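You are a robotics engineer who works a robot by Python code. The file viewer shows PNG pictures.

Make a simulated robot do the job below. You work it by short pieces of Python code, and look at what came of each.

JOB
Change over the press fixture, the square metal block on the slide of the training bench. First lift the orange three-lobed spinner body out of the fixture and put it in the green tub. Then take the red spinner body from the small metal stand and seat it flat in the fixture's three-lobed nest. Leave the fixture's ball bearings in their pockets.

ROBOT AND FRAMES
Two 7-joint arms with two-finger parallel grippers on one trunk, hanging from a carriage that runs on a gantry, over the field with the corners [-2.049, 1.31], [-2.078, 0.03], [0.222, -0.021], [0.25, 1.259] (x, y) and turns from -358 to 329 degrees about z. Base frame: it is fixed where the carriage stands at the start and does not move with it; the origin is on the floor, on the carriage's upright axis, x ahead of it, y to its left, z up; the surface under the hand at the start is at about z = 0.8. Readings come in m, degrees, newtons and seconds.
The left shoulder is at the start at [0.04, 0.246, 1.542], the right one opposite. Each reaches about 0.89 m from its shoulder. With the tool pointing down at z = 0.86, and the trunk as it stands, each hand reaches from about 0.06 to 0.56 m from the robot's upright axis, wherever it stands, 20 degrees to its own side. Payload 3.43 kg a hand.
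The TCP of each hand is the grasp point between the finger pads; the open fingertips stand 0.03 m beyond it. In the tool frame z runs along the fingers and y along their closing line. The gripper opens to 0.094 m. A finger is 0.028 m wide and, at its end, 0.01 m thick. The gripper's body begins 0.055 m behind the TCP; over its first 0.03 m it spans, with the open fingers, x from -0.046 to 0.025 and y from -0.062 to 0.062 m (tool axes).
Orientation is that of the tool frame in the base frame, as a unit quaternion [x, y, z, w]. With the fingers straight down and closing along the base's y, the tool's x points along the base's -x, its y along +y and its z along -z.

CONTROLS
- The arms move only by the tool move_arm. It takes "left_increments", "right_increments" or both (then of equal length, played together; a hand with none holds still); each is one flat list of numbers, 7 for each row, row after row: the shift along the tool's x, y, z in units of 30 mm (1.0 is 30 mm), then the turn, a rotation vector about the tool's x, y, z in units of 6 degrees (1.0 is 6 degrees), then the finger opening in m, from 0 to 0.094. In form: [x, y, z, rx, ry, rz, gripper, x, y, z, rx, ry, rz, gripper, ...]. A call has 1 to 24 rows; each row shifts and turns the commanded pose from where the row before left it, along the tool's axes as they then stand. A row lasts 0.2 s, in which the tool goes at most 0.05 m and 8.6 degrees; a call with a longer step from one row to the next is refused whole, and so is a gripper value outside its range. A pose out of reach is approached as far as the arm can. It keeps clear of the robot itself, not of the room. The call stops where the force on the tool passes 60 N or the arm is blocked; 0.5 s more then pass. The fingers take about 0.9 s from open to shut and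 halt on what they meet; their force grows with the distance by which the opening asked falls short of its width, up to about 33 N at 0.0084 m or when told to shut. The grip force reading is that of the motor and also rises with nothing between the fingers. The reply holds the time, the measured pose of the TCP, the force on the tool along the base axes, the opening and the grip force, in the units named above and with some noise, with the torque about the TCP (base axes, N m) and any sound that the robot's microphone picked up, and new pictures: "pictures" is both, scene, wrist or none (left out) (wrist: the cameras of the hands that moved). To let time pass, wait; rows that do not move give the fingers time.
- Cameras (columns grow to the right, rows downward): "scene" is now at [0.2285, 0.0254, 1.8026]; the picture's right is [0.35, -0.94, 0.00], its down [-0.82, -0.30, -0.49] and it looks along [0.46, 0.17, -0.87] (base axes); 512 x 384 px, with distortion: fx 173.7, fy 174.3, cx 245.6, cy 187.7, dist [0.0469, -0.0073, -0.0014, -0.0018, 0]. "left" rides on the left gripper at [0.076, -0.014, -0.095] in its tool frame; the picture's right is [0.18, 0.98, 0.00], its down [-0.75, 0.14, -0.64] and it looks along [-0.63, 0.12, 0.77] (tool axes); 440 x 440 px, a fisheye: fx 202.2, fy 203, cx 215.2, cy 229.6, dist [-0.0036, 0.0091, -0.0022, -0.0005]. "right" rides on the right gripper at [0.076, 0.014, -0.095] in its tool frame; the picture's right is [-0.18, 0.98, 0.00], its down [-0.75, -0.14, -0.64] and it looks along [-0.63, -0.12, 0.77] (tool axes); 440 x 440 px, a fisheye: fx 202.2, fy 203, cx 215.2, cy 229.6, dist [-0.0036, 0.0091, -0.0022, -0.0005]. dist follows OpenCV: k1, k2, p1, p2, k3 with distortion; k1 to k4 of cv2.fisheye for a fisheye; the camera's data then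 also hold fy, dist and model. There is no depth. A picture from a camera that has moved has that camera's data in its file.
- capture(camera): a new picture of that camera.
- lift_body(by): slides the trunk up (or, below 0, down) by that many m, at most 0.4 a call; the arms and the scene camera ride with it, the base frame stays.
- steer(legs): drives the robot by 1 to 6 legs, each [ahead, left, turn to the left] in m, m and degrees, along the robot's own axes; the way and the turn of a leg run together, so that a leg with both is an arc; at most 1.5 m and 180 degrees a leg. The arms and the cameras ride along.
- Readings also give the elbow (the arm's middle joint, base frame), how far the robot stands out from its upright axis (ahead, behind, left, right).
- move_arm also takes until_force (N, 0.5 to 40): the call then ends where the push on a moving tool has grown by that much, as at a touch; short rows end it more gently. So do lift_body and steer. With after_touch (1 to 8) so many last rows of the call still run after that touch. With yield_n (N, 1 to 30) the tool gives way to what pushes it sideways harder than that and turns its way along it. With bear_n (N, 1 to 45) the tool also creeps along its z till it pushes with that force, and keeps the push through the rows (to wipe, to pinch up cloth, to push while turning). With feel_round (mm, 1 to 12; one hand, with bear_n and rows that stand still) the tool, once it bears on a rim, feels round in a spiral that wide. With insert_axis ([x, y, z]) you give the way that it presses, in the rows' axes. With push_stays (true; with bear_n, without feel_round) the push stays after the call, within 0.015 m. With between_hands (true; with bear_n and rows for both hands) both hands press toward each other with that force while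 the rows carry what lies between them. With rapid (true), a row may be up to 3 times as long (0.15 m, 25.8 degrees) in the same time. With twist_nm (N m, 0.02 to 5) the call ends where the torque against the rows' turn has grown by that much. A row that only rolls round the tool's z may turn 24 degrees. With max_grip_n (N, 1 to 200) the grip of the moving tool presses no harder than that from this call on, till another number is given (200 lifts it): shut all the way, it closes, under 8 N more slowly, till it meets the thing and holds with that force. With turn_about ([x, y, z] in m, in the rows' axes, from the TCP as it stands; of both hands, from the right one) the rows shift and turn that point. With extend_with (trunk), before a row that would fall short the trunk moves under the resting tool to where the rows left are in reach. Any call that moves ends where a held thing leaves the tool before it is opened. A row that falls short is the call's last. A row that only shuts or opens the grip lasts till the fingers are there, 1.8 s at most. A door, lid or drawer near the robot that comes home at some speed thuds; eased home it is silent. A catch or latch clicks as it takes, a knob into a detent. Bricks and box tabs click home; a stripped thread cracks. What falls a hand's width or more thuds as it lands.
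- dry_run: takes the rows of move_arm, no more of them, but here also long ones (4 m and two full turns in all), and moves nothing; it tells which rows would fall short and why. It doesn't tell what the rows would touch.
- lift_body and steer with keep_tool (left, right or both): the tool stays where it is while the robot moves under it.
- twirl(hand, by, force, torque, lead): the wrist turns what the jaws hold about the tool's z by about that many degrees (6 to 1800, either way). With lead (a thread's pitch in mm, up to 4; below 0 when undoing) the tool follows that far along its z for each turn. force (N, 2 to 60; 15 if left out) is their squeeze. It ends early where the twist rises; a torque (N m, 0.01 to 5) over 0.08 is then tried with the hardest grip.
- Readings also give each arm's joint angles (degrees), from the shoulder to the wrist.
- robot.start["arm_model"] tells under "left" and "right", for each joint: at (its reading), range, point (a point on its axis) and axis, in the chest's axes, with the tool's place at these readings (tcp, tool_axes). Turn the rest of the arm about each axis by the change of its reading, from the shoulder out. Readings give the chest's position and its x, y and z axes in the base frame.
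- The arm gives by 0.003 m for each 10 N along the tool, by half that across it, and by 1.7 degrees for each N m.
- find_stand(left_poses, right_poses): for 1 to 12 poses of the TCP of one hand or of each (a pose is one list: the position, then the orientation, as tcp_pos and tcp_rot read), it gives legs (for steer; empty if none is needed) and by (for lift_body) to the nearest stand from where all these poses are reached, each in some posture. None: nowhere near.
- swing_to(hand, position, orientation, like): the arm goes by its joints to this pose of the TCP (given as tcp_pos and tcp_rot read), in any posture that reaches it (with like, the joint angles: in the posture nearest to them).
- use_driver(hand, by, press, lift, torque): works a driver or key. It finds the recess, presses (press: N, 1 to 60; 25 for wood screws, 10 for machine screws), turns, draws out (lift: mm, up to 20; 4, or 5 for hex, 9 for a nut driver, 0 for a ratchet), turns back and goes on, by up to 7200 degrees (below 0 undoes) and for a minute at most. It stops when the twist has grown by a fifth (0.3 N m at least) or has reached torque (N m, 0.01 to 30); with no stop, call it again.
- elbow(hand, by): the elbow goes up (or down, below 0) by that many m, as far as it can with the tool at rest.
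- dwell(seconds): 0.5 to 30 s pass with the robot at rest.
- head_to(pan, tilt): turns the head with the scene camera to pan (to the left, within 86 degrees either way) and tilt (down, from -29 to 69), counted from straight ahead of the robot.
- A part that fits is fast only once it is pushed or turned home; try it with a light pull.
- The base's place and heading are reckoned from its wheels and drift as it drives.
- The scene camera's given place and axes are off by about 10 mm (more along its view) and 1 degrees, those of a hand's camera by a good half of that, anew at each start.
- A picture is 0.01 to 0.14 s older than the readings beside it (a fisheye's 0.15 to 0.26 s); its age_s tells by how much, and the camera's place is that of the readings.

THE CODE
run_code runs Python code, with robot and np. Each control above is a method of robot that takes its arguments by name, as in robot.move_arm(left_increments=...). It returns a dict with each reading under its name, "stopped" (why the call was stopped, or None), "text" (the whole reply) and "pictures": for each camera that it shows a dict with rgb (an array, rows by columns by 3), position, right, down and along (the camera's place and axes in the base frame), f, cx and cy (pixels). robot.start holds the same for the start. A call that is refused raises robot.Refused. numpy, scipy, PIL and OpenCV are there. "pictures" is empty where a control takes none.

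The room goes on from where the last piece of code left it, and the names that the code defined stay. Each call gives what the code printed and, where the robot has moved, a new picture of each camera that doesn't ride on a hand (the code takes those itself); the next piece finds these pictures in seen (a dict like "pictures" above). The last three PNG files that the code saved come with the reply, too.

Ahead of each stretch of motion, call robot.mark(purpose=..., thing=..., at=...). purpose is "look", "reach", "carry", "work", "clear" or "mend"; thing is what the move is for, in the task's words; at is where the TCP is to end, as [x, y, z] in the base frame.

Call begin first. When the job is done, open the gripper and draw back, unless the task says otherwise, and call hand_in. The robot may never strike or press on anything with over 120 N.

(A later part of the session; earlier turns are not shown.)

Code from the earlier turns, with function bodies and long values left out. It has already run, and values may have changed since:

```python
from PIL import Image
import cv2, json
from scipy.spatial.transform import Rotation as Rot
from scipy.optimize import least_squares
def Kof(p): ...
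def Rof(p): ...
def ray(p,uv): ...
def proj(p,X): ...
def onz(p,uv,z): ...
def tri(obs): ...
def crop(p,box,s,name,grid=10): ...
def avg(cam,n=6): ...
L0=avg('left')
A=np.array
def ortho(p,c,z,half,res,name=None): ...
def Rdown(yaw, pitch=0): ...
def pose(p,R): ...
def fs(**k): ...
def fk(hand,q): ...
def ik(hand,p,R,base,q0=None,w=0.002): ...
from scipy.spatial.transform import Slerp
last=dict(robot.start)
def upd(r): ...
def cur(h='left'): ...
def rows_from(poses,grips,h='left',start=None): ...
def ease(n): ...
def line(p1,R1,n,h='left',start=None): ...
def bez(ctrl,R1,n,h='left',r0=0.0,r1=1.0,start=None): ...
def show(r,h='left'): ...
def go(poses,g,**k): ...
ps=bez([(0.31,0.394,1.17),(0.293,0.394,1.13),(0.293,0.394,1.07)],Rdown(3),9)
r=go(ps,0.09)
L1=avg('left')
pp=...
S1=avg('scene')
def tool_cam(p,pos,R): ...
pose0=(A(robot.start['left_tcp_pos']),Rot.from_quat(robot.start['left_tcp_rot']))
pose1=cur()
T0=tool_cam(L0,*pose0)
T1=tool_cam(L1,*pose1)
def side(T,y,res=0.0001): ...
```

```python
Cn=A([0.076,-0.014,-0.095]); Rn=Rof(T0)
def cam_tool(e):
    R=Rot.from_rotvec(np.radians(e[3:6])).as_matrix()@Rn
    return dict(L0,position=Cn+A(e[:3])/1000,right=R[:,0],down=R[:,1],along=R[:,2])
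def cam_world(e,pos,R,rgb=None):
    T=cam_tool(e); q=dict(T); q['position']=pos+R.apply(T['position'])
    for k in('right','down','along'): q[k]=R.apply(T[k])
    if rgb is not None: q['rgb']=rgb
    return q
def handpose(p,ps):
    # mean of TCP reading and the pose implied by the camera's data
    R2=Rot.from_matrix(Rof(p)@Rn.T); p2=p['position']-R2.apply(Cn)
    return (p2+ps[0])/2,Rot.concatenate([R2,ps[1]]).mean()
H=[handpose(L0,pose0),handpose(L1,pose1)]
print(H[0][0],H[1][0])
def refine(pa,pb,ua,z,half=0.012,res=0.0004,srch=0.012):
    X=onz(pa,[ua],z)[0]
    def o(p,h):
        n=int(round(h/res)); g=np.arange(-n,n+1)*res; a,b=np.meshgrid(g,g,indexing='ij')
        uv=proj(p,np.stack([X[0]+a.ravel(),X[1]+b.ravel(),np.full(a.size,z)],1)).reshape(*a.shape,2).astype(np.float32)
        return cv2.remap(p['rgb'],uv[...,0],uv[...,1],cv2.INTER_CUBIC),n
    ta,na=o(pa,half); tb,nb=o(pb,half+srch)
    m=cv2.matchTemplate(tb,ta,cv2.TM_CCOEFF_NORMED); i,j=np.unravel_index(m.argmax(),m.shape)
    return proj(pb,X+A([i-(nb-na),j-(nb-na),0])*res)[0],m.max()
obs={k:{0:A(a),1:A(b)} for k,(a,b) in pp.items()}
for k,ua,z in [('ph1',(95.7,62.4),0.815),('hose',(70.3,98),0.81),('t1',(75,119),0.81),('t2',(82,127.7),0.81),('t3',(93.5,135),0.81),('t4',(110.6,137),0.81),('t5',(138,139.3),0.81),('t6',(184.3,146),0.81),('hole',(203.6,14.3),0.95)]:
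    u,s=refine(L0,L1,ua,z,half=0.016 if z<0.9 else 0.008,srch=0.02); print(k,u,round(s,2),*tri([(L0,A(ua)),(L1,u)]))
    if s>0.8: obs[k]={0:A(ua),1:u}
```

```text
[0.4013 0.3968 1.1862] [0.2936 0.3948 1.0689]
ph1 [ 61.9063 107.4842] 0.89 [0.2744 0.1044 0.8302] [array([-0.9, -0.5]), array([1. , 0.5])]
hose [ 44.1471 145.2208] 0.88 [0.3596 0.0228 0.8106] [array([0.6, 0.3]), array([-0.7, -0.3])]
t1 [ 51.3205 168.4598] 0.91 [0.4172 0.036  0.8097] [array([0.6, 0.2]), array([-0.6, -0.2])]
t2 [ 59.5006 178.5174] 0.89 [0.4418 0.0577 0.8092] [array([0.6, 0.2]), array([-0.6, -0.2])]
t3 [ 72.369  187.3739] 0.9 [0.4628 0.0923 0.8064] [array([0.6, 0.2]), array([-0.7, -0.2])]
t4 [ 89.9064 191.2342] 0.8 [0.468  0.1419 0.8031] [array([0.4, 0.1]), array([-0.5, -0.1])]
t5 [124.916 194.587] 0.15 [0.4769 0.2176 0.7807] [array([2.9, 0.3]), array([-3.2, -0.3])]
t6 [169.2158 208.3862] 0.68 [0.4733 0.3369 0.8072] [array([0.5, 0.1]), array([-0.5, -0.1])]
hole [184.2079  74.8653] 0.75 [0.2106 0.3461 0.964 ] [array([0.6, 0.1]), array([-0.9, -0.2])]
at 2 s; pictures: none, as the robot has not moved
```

```python
obs.pop('ph1',None)
planes={'plate':['c1','c2','c3','c4'],'bear':['b1','b2','b3'],'or':['A','B','C'],'hose':['t1','t2','t3']}
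fing=[(0.0901,-1,1,(147.3,170.7)),(0.0901,-1,-1,(147.5,202.5)),(0.0901,1,1,(275,192)),(0.0901,1,-1,(264.5,217))]
scr=[((90.3,271.3),(326.8,295.6)),((144.5,282.3),(285,295.8))]
def BA(H,obs,planes,fing,verbose=True):
    keys=list(obs); nv=len(H)
    X0=[tri([(cam_world(np.zeros(6),*H[i]),u) for i,u in obs[k].items()])[0] for k in keys]
    x0=np.r_[np.zeros(6),np.zeros(6*nv),A(X0).ravel()*1000,12,30,0, 22,45,-60,22,25,-60]
    def unpack(x): return x[:6],x[6:6+6*nv].reshape(nv,6),dict(zip(keys,x[6+6*nv:-9].reshape(-1,3)/1000)),x[-9:]
    def f(x):
        e,dh,X,g=unpack(x); r=[e[:3]/4,e[3:]/0.6,dh[:,:3].ravel()/0.6,dh[:,3:].ravel()/0.12]
        cams=[cam_world(e,H[i][0]+dh[i,:3]/1000,Rot.from_rotvec(np.radians(dh[i,3:]))*H[i][1]) for i in range(nv)]
        for i in range(nv):
            ks=[k for k in keys if i in obs[k]]
            r.append(((proj(cams[i],[X[k] for k in ks])-A([obs[k][i] for k in ks]))/0.35).ravel())
        for n,ks in planes.items():
            z=A([X[k][2] for k in ks]); r.append((z-z.mean())/(0.0003 if n!='hose' else 0.001))
        T=cam_tool(e)
        for w,sy,sx,u in fing: r.append((proj(T,[sx*g[0]/1000,sy*(w/2+g[2]/1000),g[1]/1000])[0]-u)/0.8)
        r.append([(g[0]-12)/2,(g[1]-30)/0.7,g[2]/1.0])
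        for j,(ul,ur) in enumerate(scr):
            s=g[3+3*j:6+3*j]/1000
            r.append((proj(T,s*[1,-1,1])[0]-ul)/1.0); r.append((proj(T,s)[0]-ur)/1.0)
        return np.concatenate(r)
    s=least_squares(f,x0,loss='soft_l1'); e,dh,X,g=unpack(s.x)
    sd=np.sqrt(np.diag(np.linalg.inv(s.jac.T@s.jac)))
    if verbose:
        print('cost',s.cost,'e',e,'sd',sd[:6],'\ndh',dh,'\ng',g, s.fun[-(11+2*len(fing)):].round(1))
        for i,k in enumerate(keys): print(k,X[k],sd[6+6*nv+3*i:9+6*nv+3*i].round(1))
    return e,dh,X,g
e,dh,X,g=BA(H,obs,planes,fing)
T=dict(cam_tool(e),rgb=L1['rgb'])
Image.fromarray(np.hstack([side(T,-0.045),side(T,0.045)])).save('a.png')
```

```text
cost 7.244690401103128 e [-2.2281  3.7722  1.1487 -0.3327 -0.6492  0.1451] sd [1.6821 1.3486 2.5206 0.3521 0.3103 0.4107] 
dh [[ 0.1051  0.0591 -0.0993  0.0986 -0.0211 -0.0027]
 [-0.1051 -0.0591  0.0993 -0.0847  0.0024 -0.0015]] 
g [ 12.4391  29.9663   0.4412  24.2777  39.1955 -62.4716  24.4283  21.4714
 -62.6911] [ 0.2  0.6 -0.  -1.5  0.1 -0.5 -0.2  1.7  0.2 -0.   0.4 -0.   0.1 -0.
 -0.2 -0.   0.1  0.  -0.1]
b1 [0.264  0.3675 0.9676] [1.7 0.9 3.2]
b2 [0.2625 0.4367 0.9676] [1.8 1.  3.2]
b3 [0.3329 0.406  0.9676] [1.9 1.  3.2]
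c1 [0.222  0.3516 0.9655] [1.8 1.  3.1]
c2 [0.3559 0.349  0.9655] [1.9 1.1 3.1]
c3 [0.2244 0.4622 0.9655] [1.8 1.2 3.1]
c4 [0.3579 0.4587 0.9655] [2.  1.3 3.1]
A [0.2584 0.3993 0.9696] [1.7 0.9 3.2]
B [0.2961 0.3807 0.9696] [1.8 0.9 3.2]
C [0.2939 0.4226 0.9697] [1.8 1.  3.2]
hose [0.3656 0.0292 0.8091] [3.6 5.1 6.3]
t1 [0.4237 0.0412 0.8078] [3.6 4.6 5.7]
t2 [0.4483 0.063  0.8077] [3.6 4.4 5.7]
t3 [0.4685 0.0989 0.8075] [3.6 4.1 5.7]
t4 [0.4747 0.1472 0.8027] [3.7 3.9 6. ]
at 2 s; pictures: a.png
```

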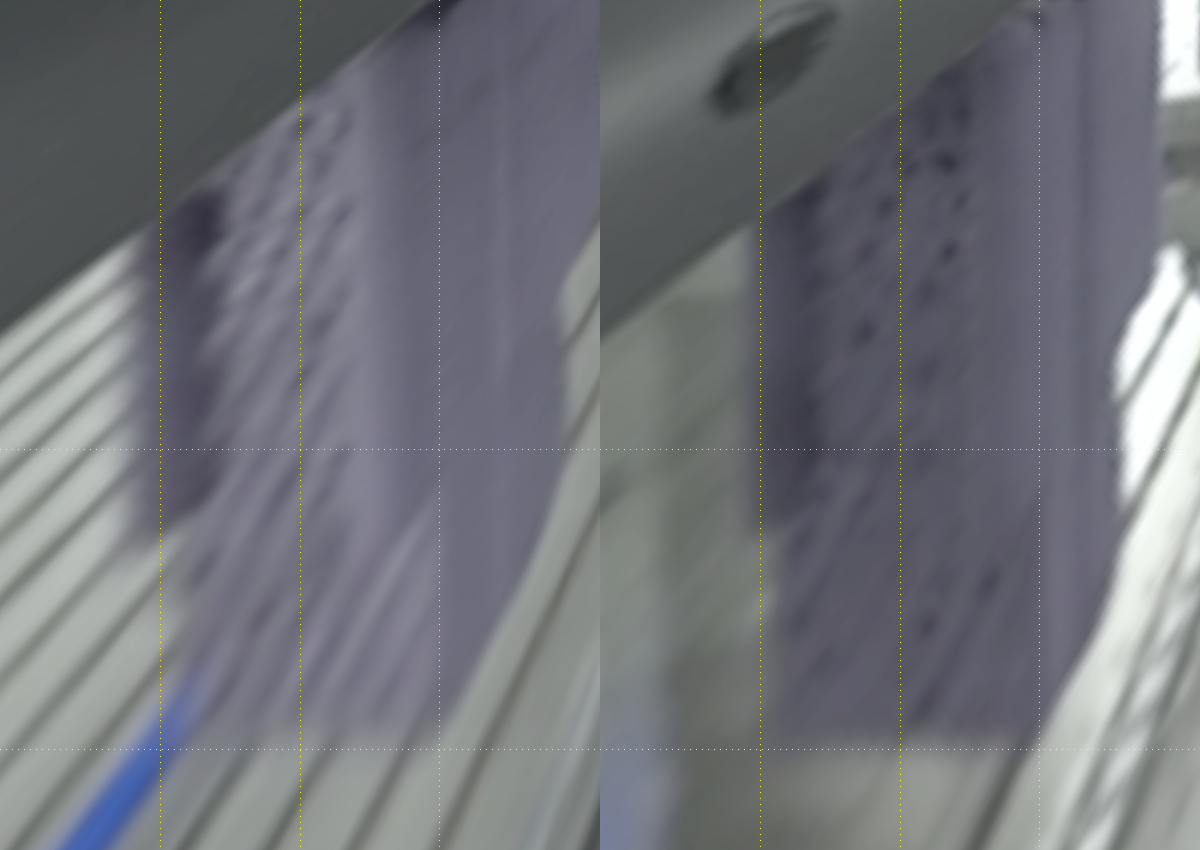

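```python
robot.mark(purpose='reach',thing='orange spinner body',at=[0.295,0.4016,0.996])
st=(H[1][0],H[1][1])
ps=line((0.295,0.4016,1.011),Rdown(3),6,start=st)
r=upd(robot.move_arm(left_increments=rows_from(ps,[0.085]*6,start=st))); show(r)
L2=avg('left'); H.append(handpose(L2,cur())); print(H[2][0])
def fkw():
    x,R,_=fk('left',last['left_joint angles']); Rc=A(last['chest axes']).T
    return Rc@x+A(last['chest position'])
print('fk',fkw())
C2=cam_world(e,*H[2],L2['rgb'])
for k in X: print(k,proj(C2,X[k])[0].round(1))
crop(L2,(120,90,320,280),5,'a.png');ortho(C2,(0.29,0.40),0.9696,0.07,0.00014,'b.png');
```

```text
stopped None t 3.7 pos [0.2959, 0.4006, 1.0106] ypr [3.09 0.11 0.12] F [0.9, -0.4, -0.1] T [-0.01, -0.05, 0.04] w 0.085 gf 0.0
  q [45.5, 73.1, -90.5, 107.2, -50.4, -23.2, 118.9] elbow [0.1296, 0.5587, 1.4513] base [-0.0021, -0.0005, -0.1] chest [0.0007, -0.0005, 1.541]
[0.2953 0.4006 1.0113]
fk [0.2964 0.4001 1.0107]
b1 [173.6 139. ]
b2 [268.6 159.2]
b3 [206.6 224.5]
c1 [161.5  76.6]
c2 [143.6 230.8]
c3 [316.2 123.5]
c4 [252.2 251.2]
A [220.5 141.4]
B [184.2 183.4]
C [238.3 192. ]
hose [ 25.  154.7]
t1 [ 34.1 179.6]
t2 [ 43.  190.4]
t3 [ 56.6 200.2]
t4 [ 75.3 204.4]
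at 4 s; pictures: scene, a.png, b.png
```

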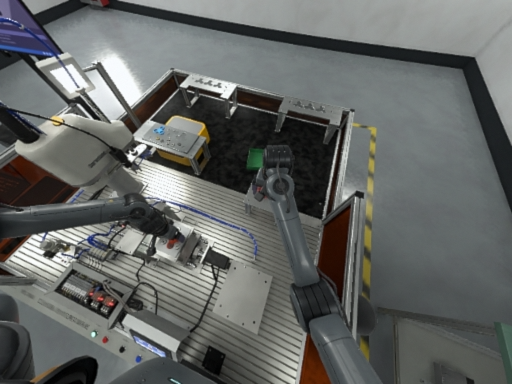

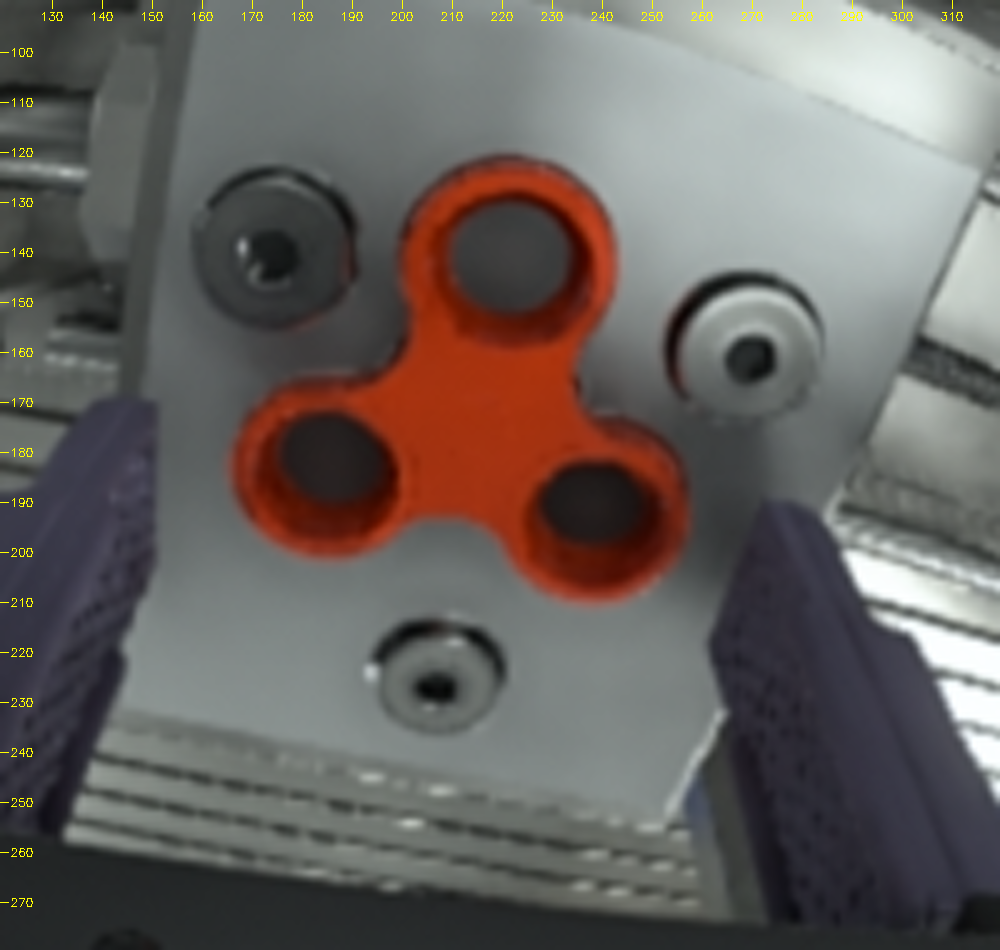

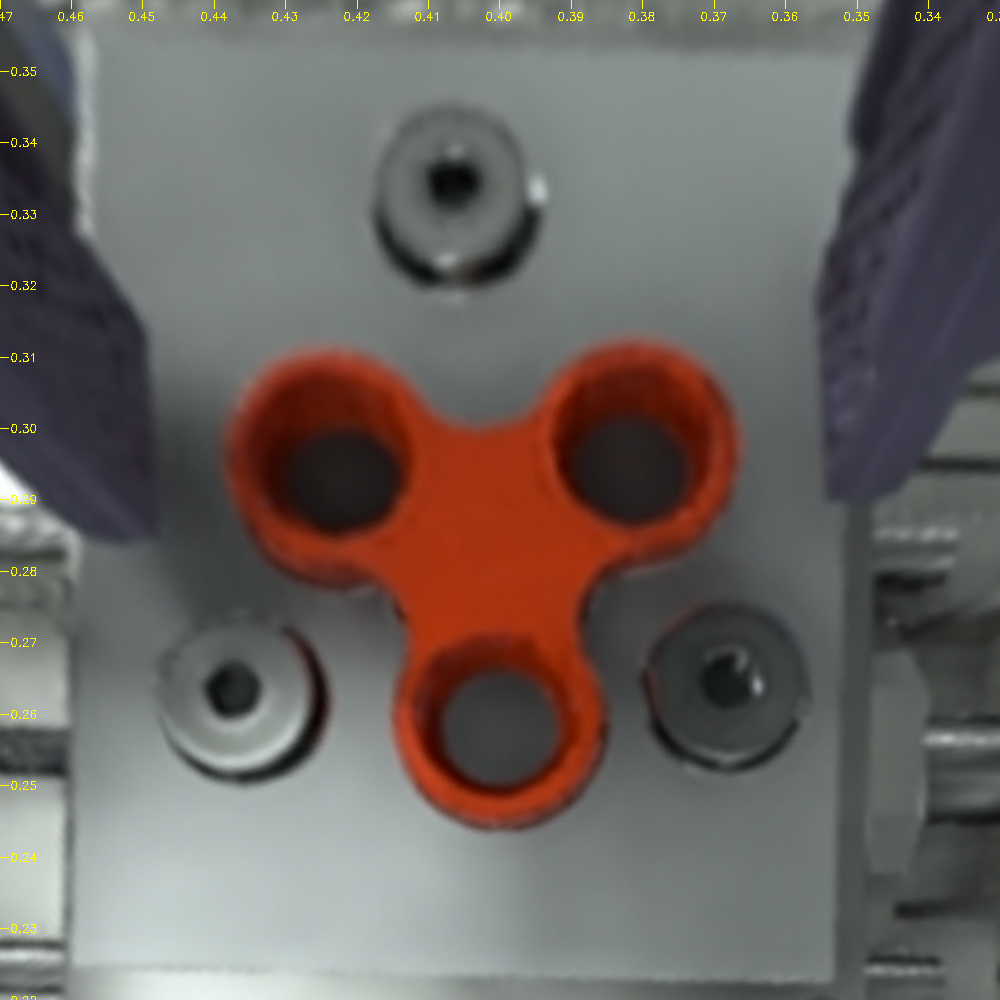

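```python
def rel(steps,g,**k):
    # steps: base-frame shifts (m), no turn
    R=cur()[1]; gs=g if hasattr(g,'__len__') else [g]*len(steps); out=[]
    for s,gg in zip(steps,gs): out+=list(map(float,R.inv().apply(s)/0.03))+[0,0,0,float(gg)]
    r=upd(robot.move_arm(left_increments=out,**k)); show(r); return r
steps=[(0.0002,0.0004,-0.003)]*3+[(0,0,-0.001)]*12
r=rel(steps,0.085,until_force=3)
print(r['text'][:300])
L3=avg('left'); H.append(handpose(L3,cur())); print(H[3][0],fkw())
C3=cam_world(e,*H[3],L3['rgb'])
crop(L3,(120,90,320,280),5,'a.png');ortho(C3,(0.29,0.40),H[3][0][2]-0.026,0.07,0.00014,'b.png');
```

```text
stopped stopped in row 9 (left hand): the force on the tool changed by as much as was asked; the commanded pose now lies on the row's line, as far along as the tool got t 6.0 pos [0.2965, 0.4035, 0.9997] ypr [3.09 0.11 0.12] F [-0.7, -1.0, 0.7] T [0.04, 0.0, 0.03] w 0.085 gf 0.0
  q [44.5, 72.0, -90.8, 105.1, -48.9, -23.0, 117.6] elbow [0.1366, 0.561, 1.4472] base [-0.0021, -0.0005, -0.1] chest [0.0007, -0.0005, 1.5409]
time_s: 6.0
left_tcp_pos: [0.2965, 0.4035, 0.9997]
left_tcp_rot: [-0.027, 1.0, 0.001, -0.001]
left_ft_force: [-0.7, -1.0, 0.7]
left_wrist_torque: [0.04, 0.0, 0.03]
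left_gripper_width: 0.085
left_grip_force: 0.0
left_joint angles: [44.5, 72.0, -90.8, 105.1, -48.9, -23.0, 117.6]
left_elbow: [0.1366, 0
[0.2957 0.4036 1.0001] [0.2964 0.402  0.9988]
at 6 s; pictures: scene, a.png, b.png
```

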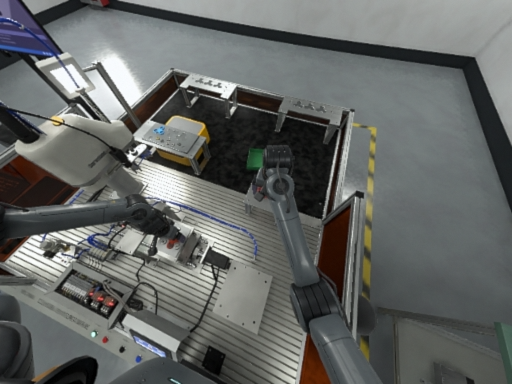

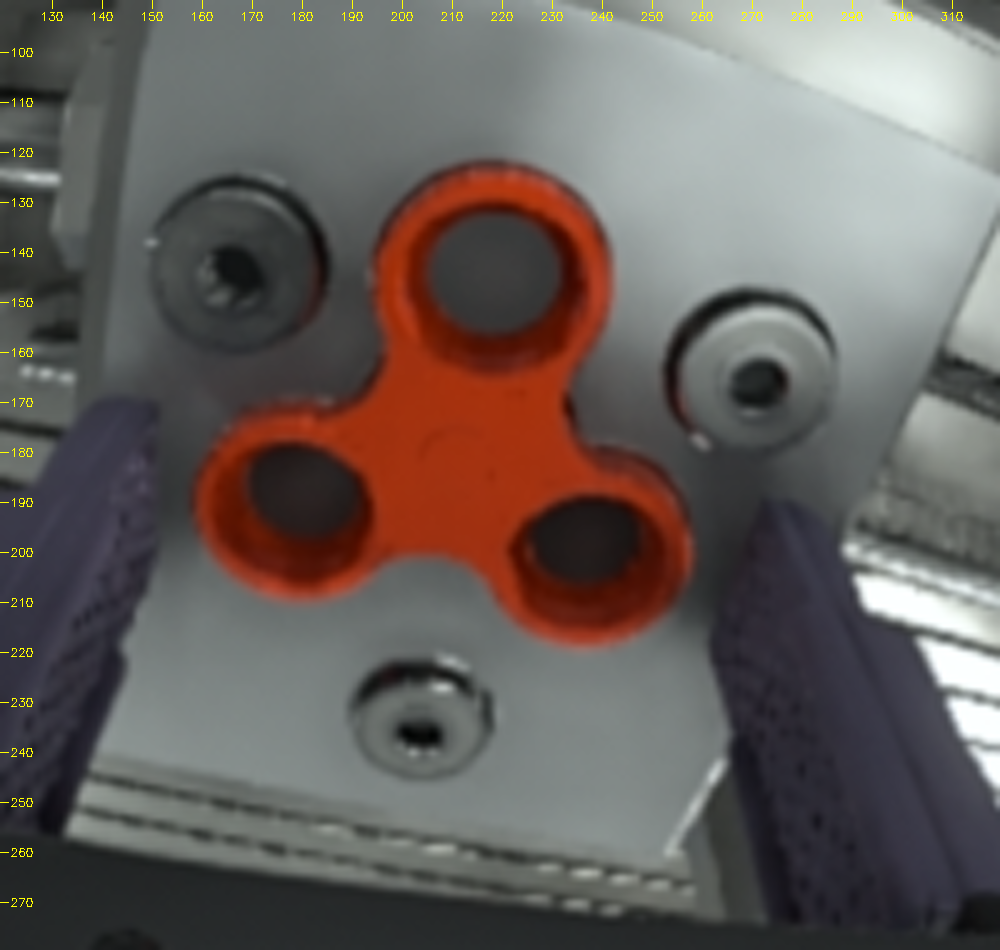

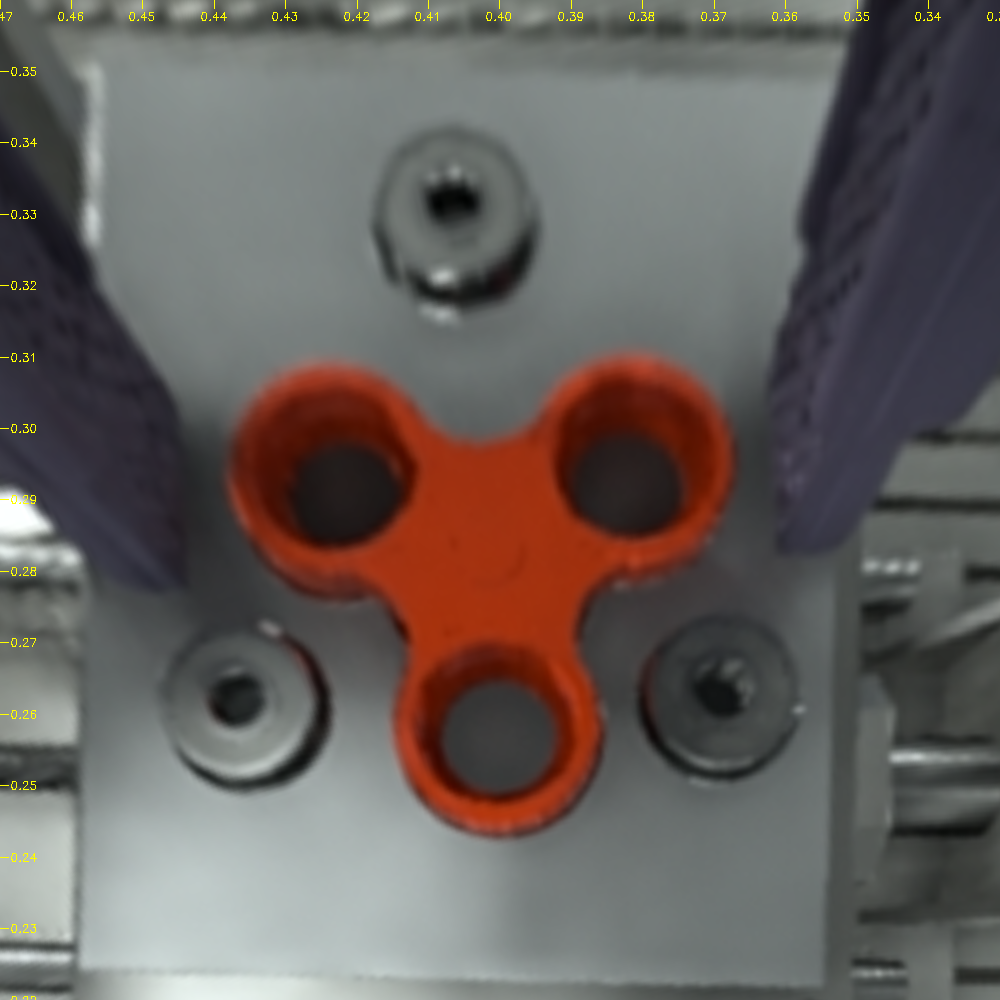

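```python
touch_fix=dict(H=H[3],fk=fkw(),q=list(last['left_joint angles']))
r=rel([(0,0,0.0002)],0.0,max_grip_n=20)
L4=avg('left'); H.append(handpose(L4,cur())); print(H[4][0],fkw())
rr=robot.capture(camera='left'); print(rr['text'])
crop(L4,(120,90,320,280),5,'a.png');
```

```text
stopped None t 7.4 pos [0.2965, 0.4034, 0.9999] ypr [ 2.64 -0.34 -0.01] F [0.1, -0.9, 0.5] T [-0.02, -0.06, 0.04] w 0.0698 gf 18.4
  q [44.4, 72.2, -90.8, 105.3, -48.4, -23.3, 117.0] elbow [0.1342, 0.5566, 1.4492] base [-0.0021, -0.0005, -0.1] chest [0.0007, -0.0006, 1.541]
[0.296  0.4034 1.0005] [0.2971 0.4023 0.9992]
taken
at 7 s; pictures: scene, a.png
```

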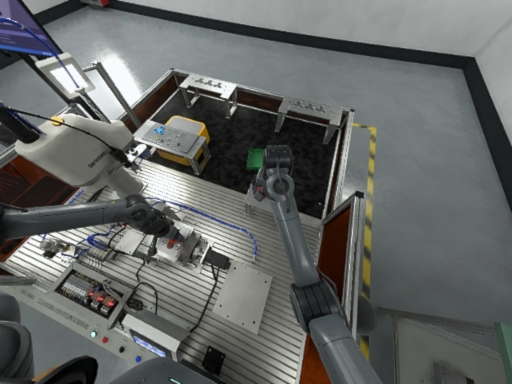

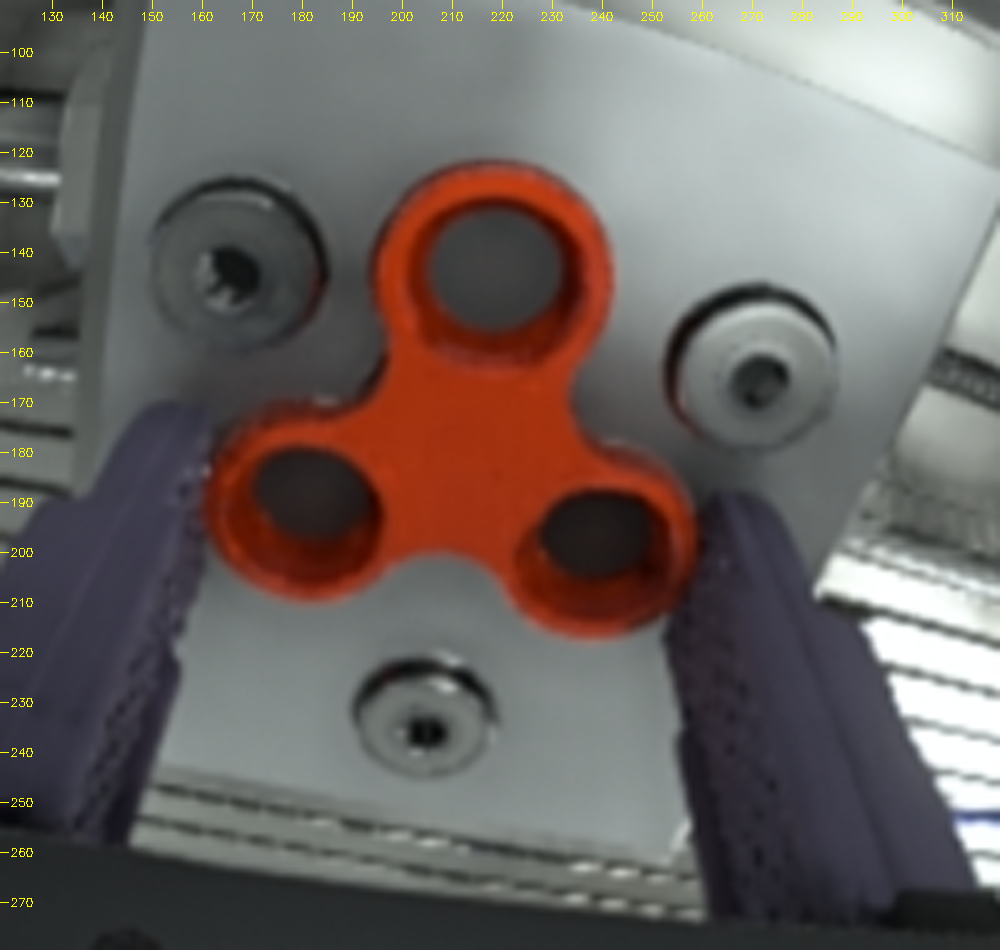

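```python
robot.mark(purpose='carry',thing='orange spinner body',at=[0.97,0.17,0.85])
dz=[0.001,0.002,0.003,0.005,0.008,0.013,0.018,0.02,0.018,0.012,0.005]
r=rel([(0,0,d) for d in dz],0.0)
L5=avg('left'); H.append(handpose(L5,cur())); print(H[5][0],fkw())
crop(L5,(120,60,320,260),5,'a.png');
```

```text
stopped None t 9.9 pos [0.2978, 0.4022, 1.1058] ypr [ 2.63 -0.35  0.11] F [-0.5, -0.4, 0.3] T [0.0, 0.0, -0.01] w 0.0698 gf 18.1
  q [51.4, 81.4, -83.3, 120.3, -64.4, -20.3, 126.6] elbow [0.1059, 0.5772, 1.4941] base [-0.0021, -0.0005, -0.1] chest [0.0007, -0.0005, 1.541]
[0.2966 0.4021 1.1054] [0.2976 0.4007 1.1049]
at 10 s; pictures: scene, a.png
```

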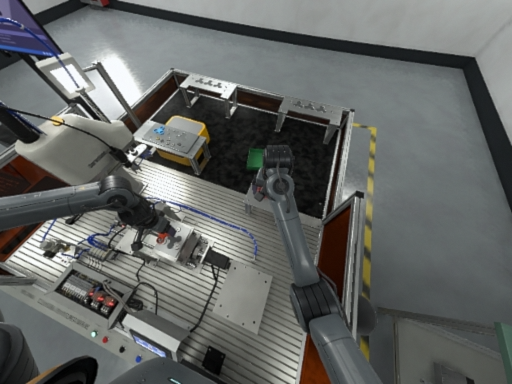

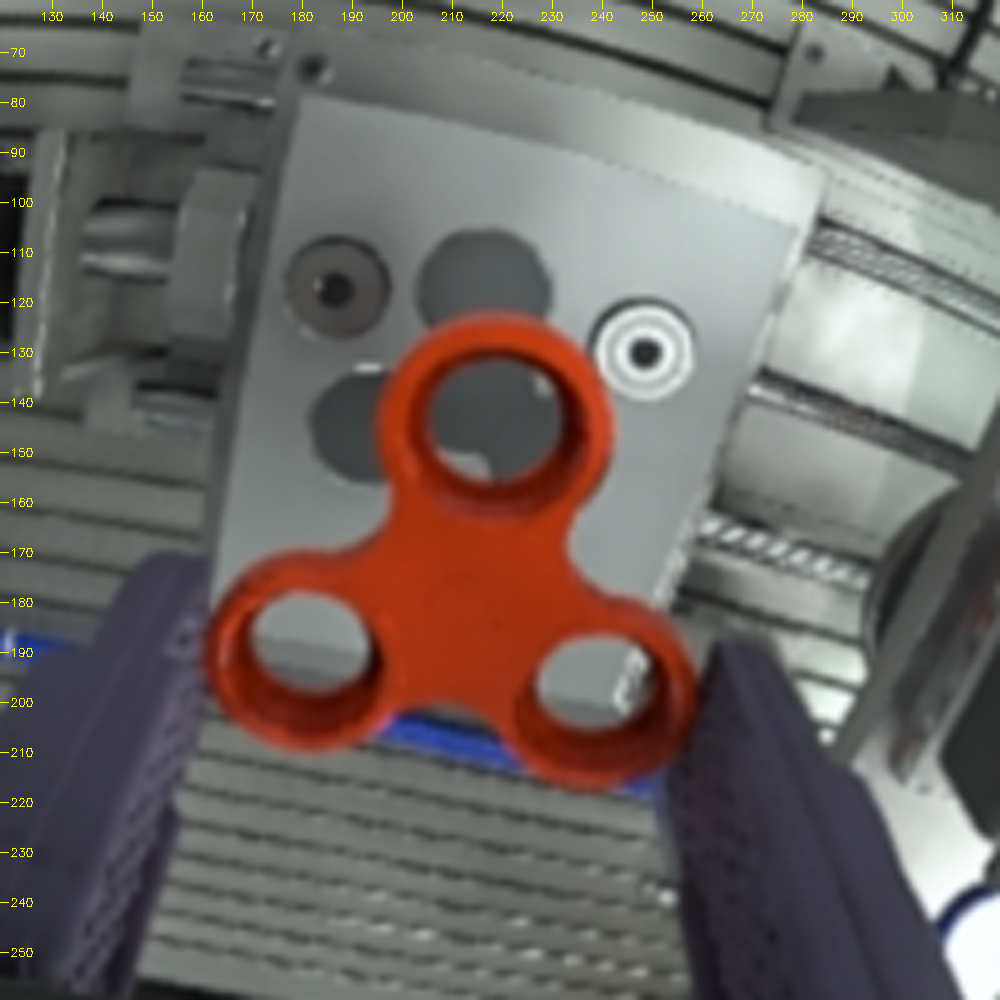

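```python
def leg_to(x,y,h):
    x0,y0,h0=last['robot x, y, heading']; th=np.radians(h-h0)
    d=Rot.from_euler('z',-np.radians(h0)-th/2).apply([x-x0,y-y0,0])/np.sinc(th/2/np.pi)
    return [float(d[0]),float(d[1]),float(h-h0)]
leg=leg_to(0.218,0.21,-45); print(leg)
print(ik('left',(0.975,0.17,0.838),Rdown(-15,5),(0.218,0.21,1.39,-45)))
r=upd(robot.steer(legs=[leg])); show(r); print(r['text'])
L6=avg('left');S6=avg('scene');R6=avg('right'); H6=handpose(L6,cur())
crop(L6,(0,0,440,440),2.5,'a.png',20);crop(S6,(0,0,512,384),2.5,'b.png',20);crop(R6,(0,0,440,440),2,'c.png',20);
```

```text
[0.12574060056889227, 0.2860764484691052, -44.9]
(array([  64.4,   31.5, -112.5,   24.1,  -48.7,   17.9,  125.6]), np.float64(0.0001), np.float64(0.0), [[0.42, 0.356, 1.39], [0.718, 0.273, 1.248], [0.959, 0.174, 1.027]])
stopped stopped in leg 1: the robot was blocked (left forearm on something outside, left, 1.52 m up); the commanded pose is now the measured one t 16.6 pos [0.4407, 0.4002, 1.1062] ypr [-11.59  -0.33   0.15] F [0.6, -0.6, -0.4] T [-0.01, 0.02, -0.04] w 0.0698 gf 17.8
  q [51.5, 81.4, -83.3, 120.1, -64.4, -20.2, 126.4] elbow [0.2987, 0.62, 1.4941] base [0.0516, 0.0829, -14.2] chest [0.0533, 0.0842, 1.5411]
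time_s: 16.6
left_tcp_pos: [0.4407, 0.4002, 1.1062]
left_tcp_rot: [0.101, 0.995, 0.001, 0.003]
left_ft_force: [0.6, -0.6, -0.4]
left_wrist_torque: [-0.01, 0.02, -0.04]
left_gripper_width: 0.0698
left_grip_force: 17.8
left_joint angles: [51.5, 81.4, -83.3, 120.1, -64.4, -20.2, 126.4]
left_elbow: [0.2987, 0.62, 1.4941]
right_tcp_pos: [0.5809, -0.0035, 1.2254]
right_tcp_rot: [0.125, 0.992, 0.0, 0.0]
right_ft_force: [-0.1, -0.4, -0.6]
right_wrist_torque: [-0.03, 0.01, -0.01]
right_gripper_width: 0.0942
right_grip_force: 0.2
right_joint angles: [35.2, -15.9, -30.7, 76.6, 13.8, -115.1, 21.2]
right_elbow: [0.2572, -0.1102, 1.2948]
the left forearm leant on something, up to 61 N
trunk travel left (down, up): [-0.695, 0.086]
robot x, y, heading: [0.0516, 0.0829, -14.2]
stands out: [0.583, 0.094, 0.648, 0.317]
chest position: [0.0533, 0.0842, 1.5411]
chest axes: [[0.969, -0.2472, 0.0], [0.2472, 0.969, 0.0], [0.0, 0.0, 1.0]]
head pan, tilt: [20.4, 60.8]
hardest press of base, trunk or arm so far: 58 N
stops so far: 1
stopped in leg 1: the robot was blocked (left forearm on something outside, left, 1.52 m up); the commanded pose is now the measured one
at 17 s; hardest press of base, trunk or arm so far: 58 N; pictures: scene, a.png, b.png, c.png
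```

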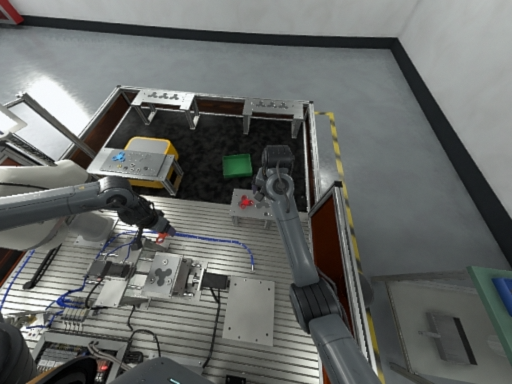

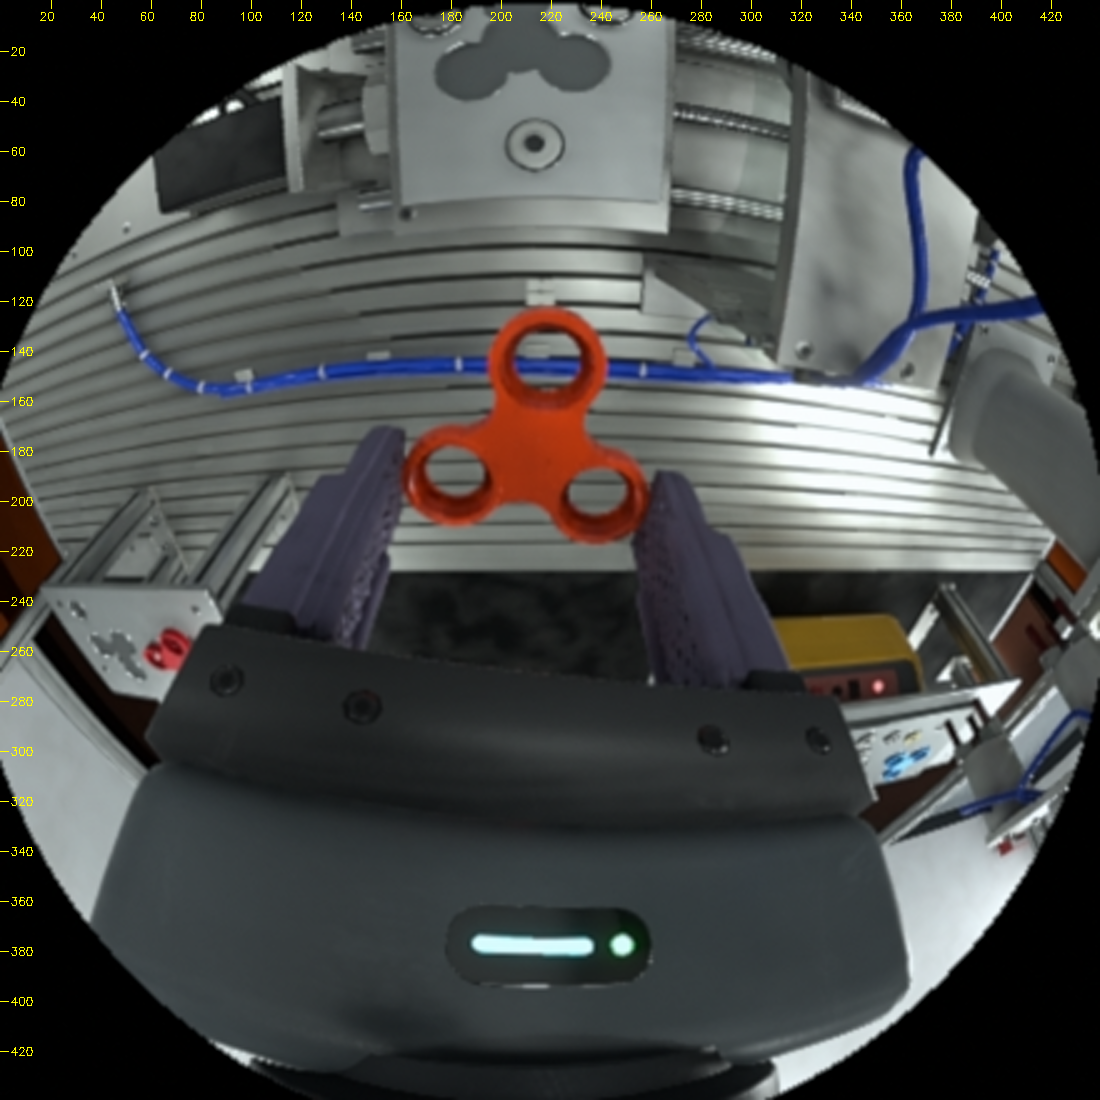

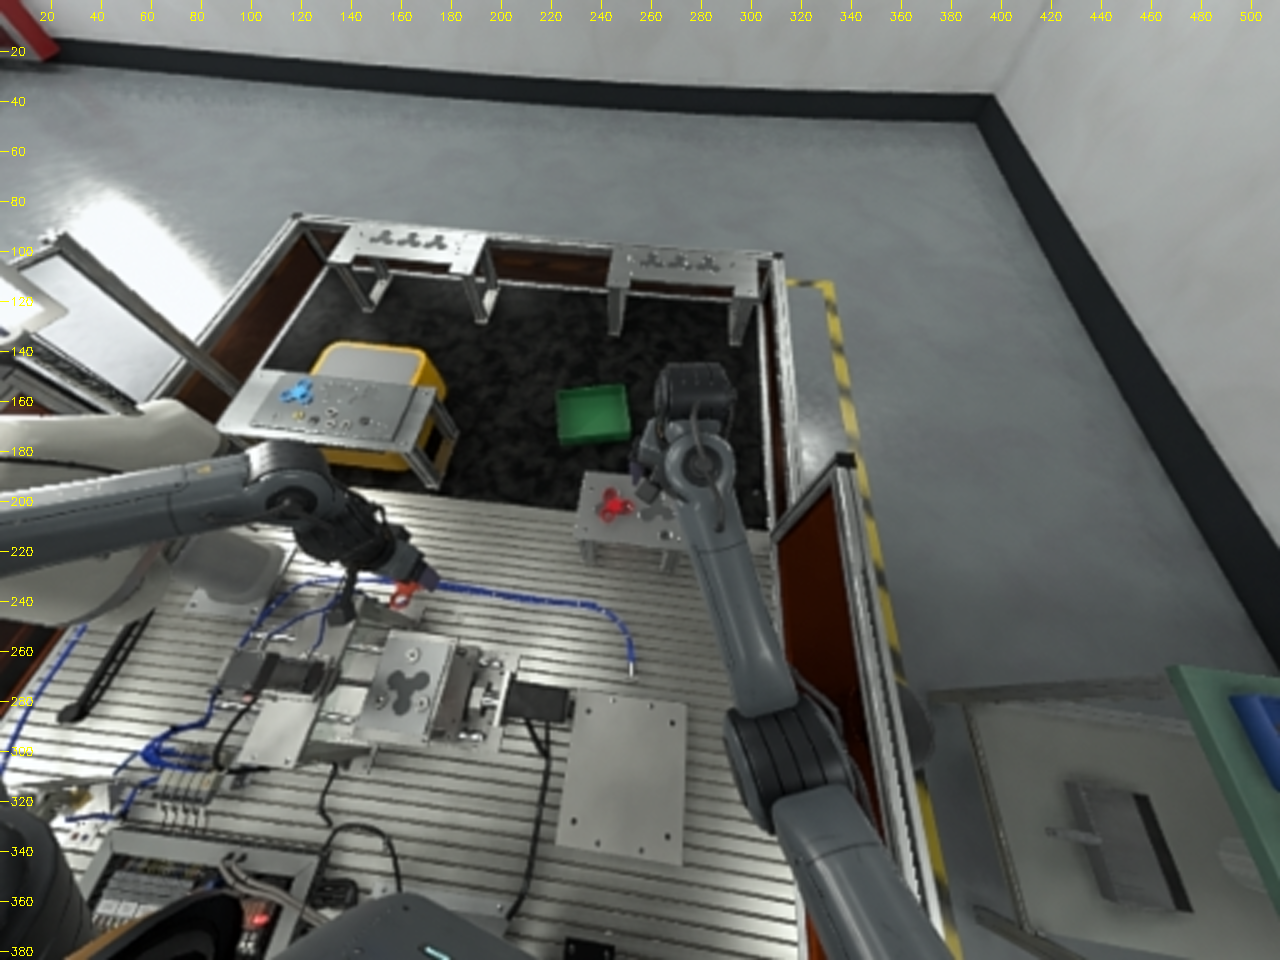

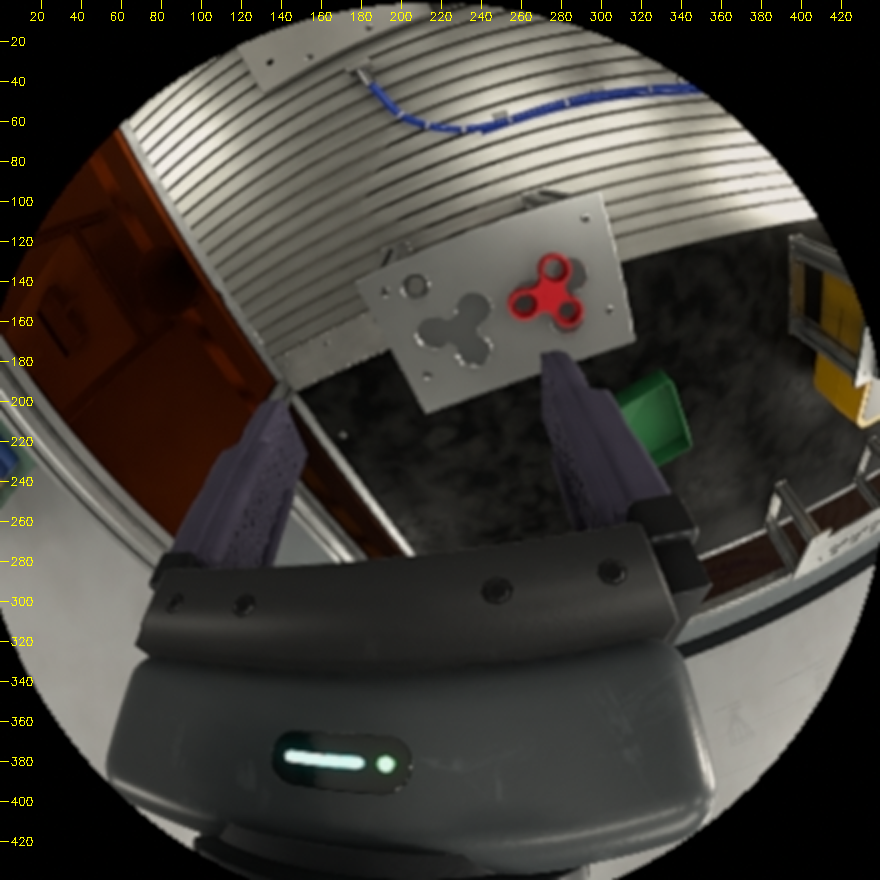

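```python
robot.mark(purpose='look',thing='obstacle by the left elbow',at=list(last['left_tcp_pos']))
r=upd(robot.head_to(pan=65,tilt=48))
S7=avg('scene'); print({k:v for k,v in S7.items() if k!='rgb'}); print(S6['position'])
crop(S7,(0,0,512,384),2.8,'a.png',20);crop(S1,(0,0,200,220),5,'b.png',10);crop(S6,(0,80,150,280),5,'c.png',10);
```

```text
{'position': array([0.2636, 0.1135, 1.8207]), 'right': array([ 0.774 , -0.6332,  0.    ]), 'down': array([-0.4706, -0.5752, -0.6691]), 'along': array([ 0.4237,  0.5178, -0.7432]), 'f': 173.7, 'cx': 245.6, 'cy': 187.7, 'fy': 174.3, 'dist': array([ 0.0469, -0.0073, -0.0014, -0.0018,  0.    ]), 'model': 'radial', 'age_s': 0.103}
[0.28   0.0524 1.8025]
at 18 s; hardest press of base, trunk or arm so far: 58 N; pictures: scene, a.png, b.png, c.png
```

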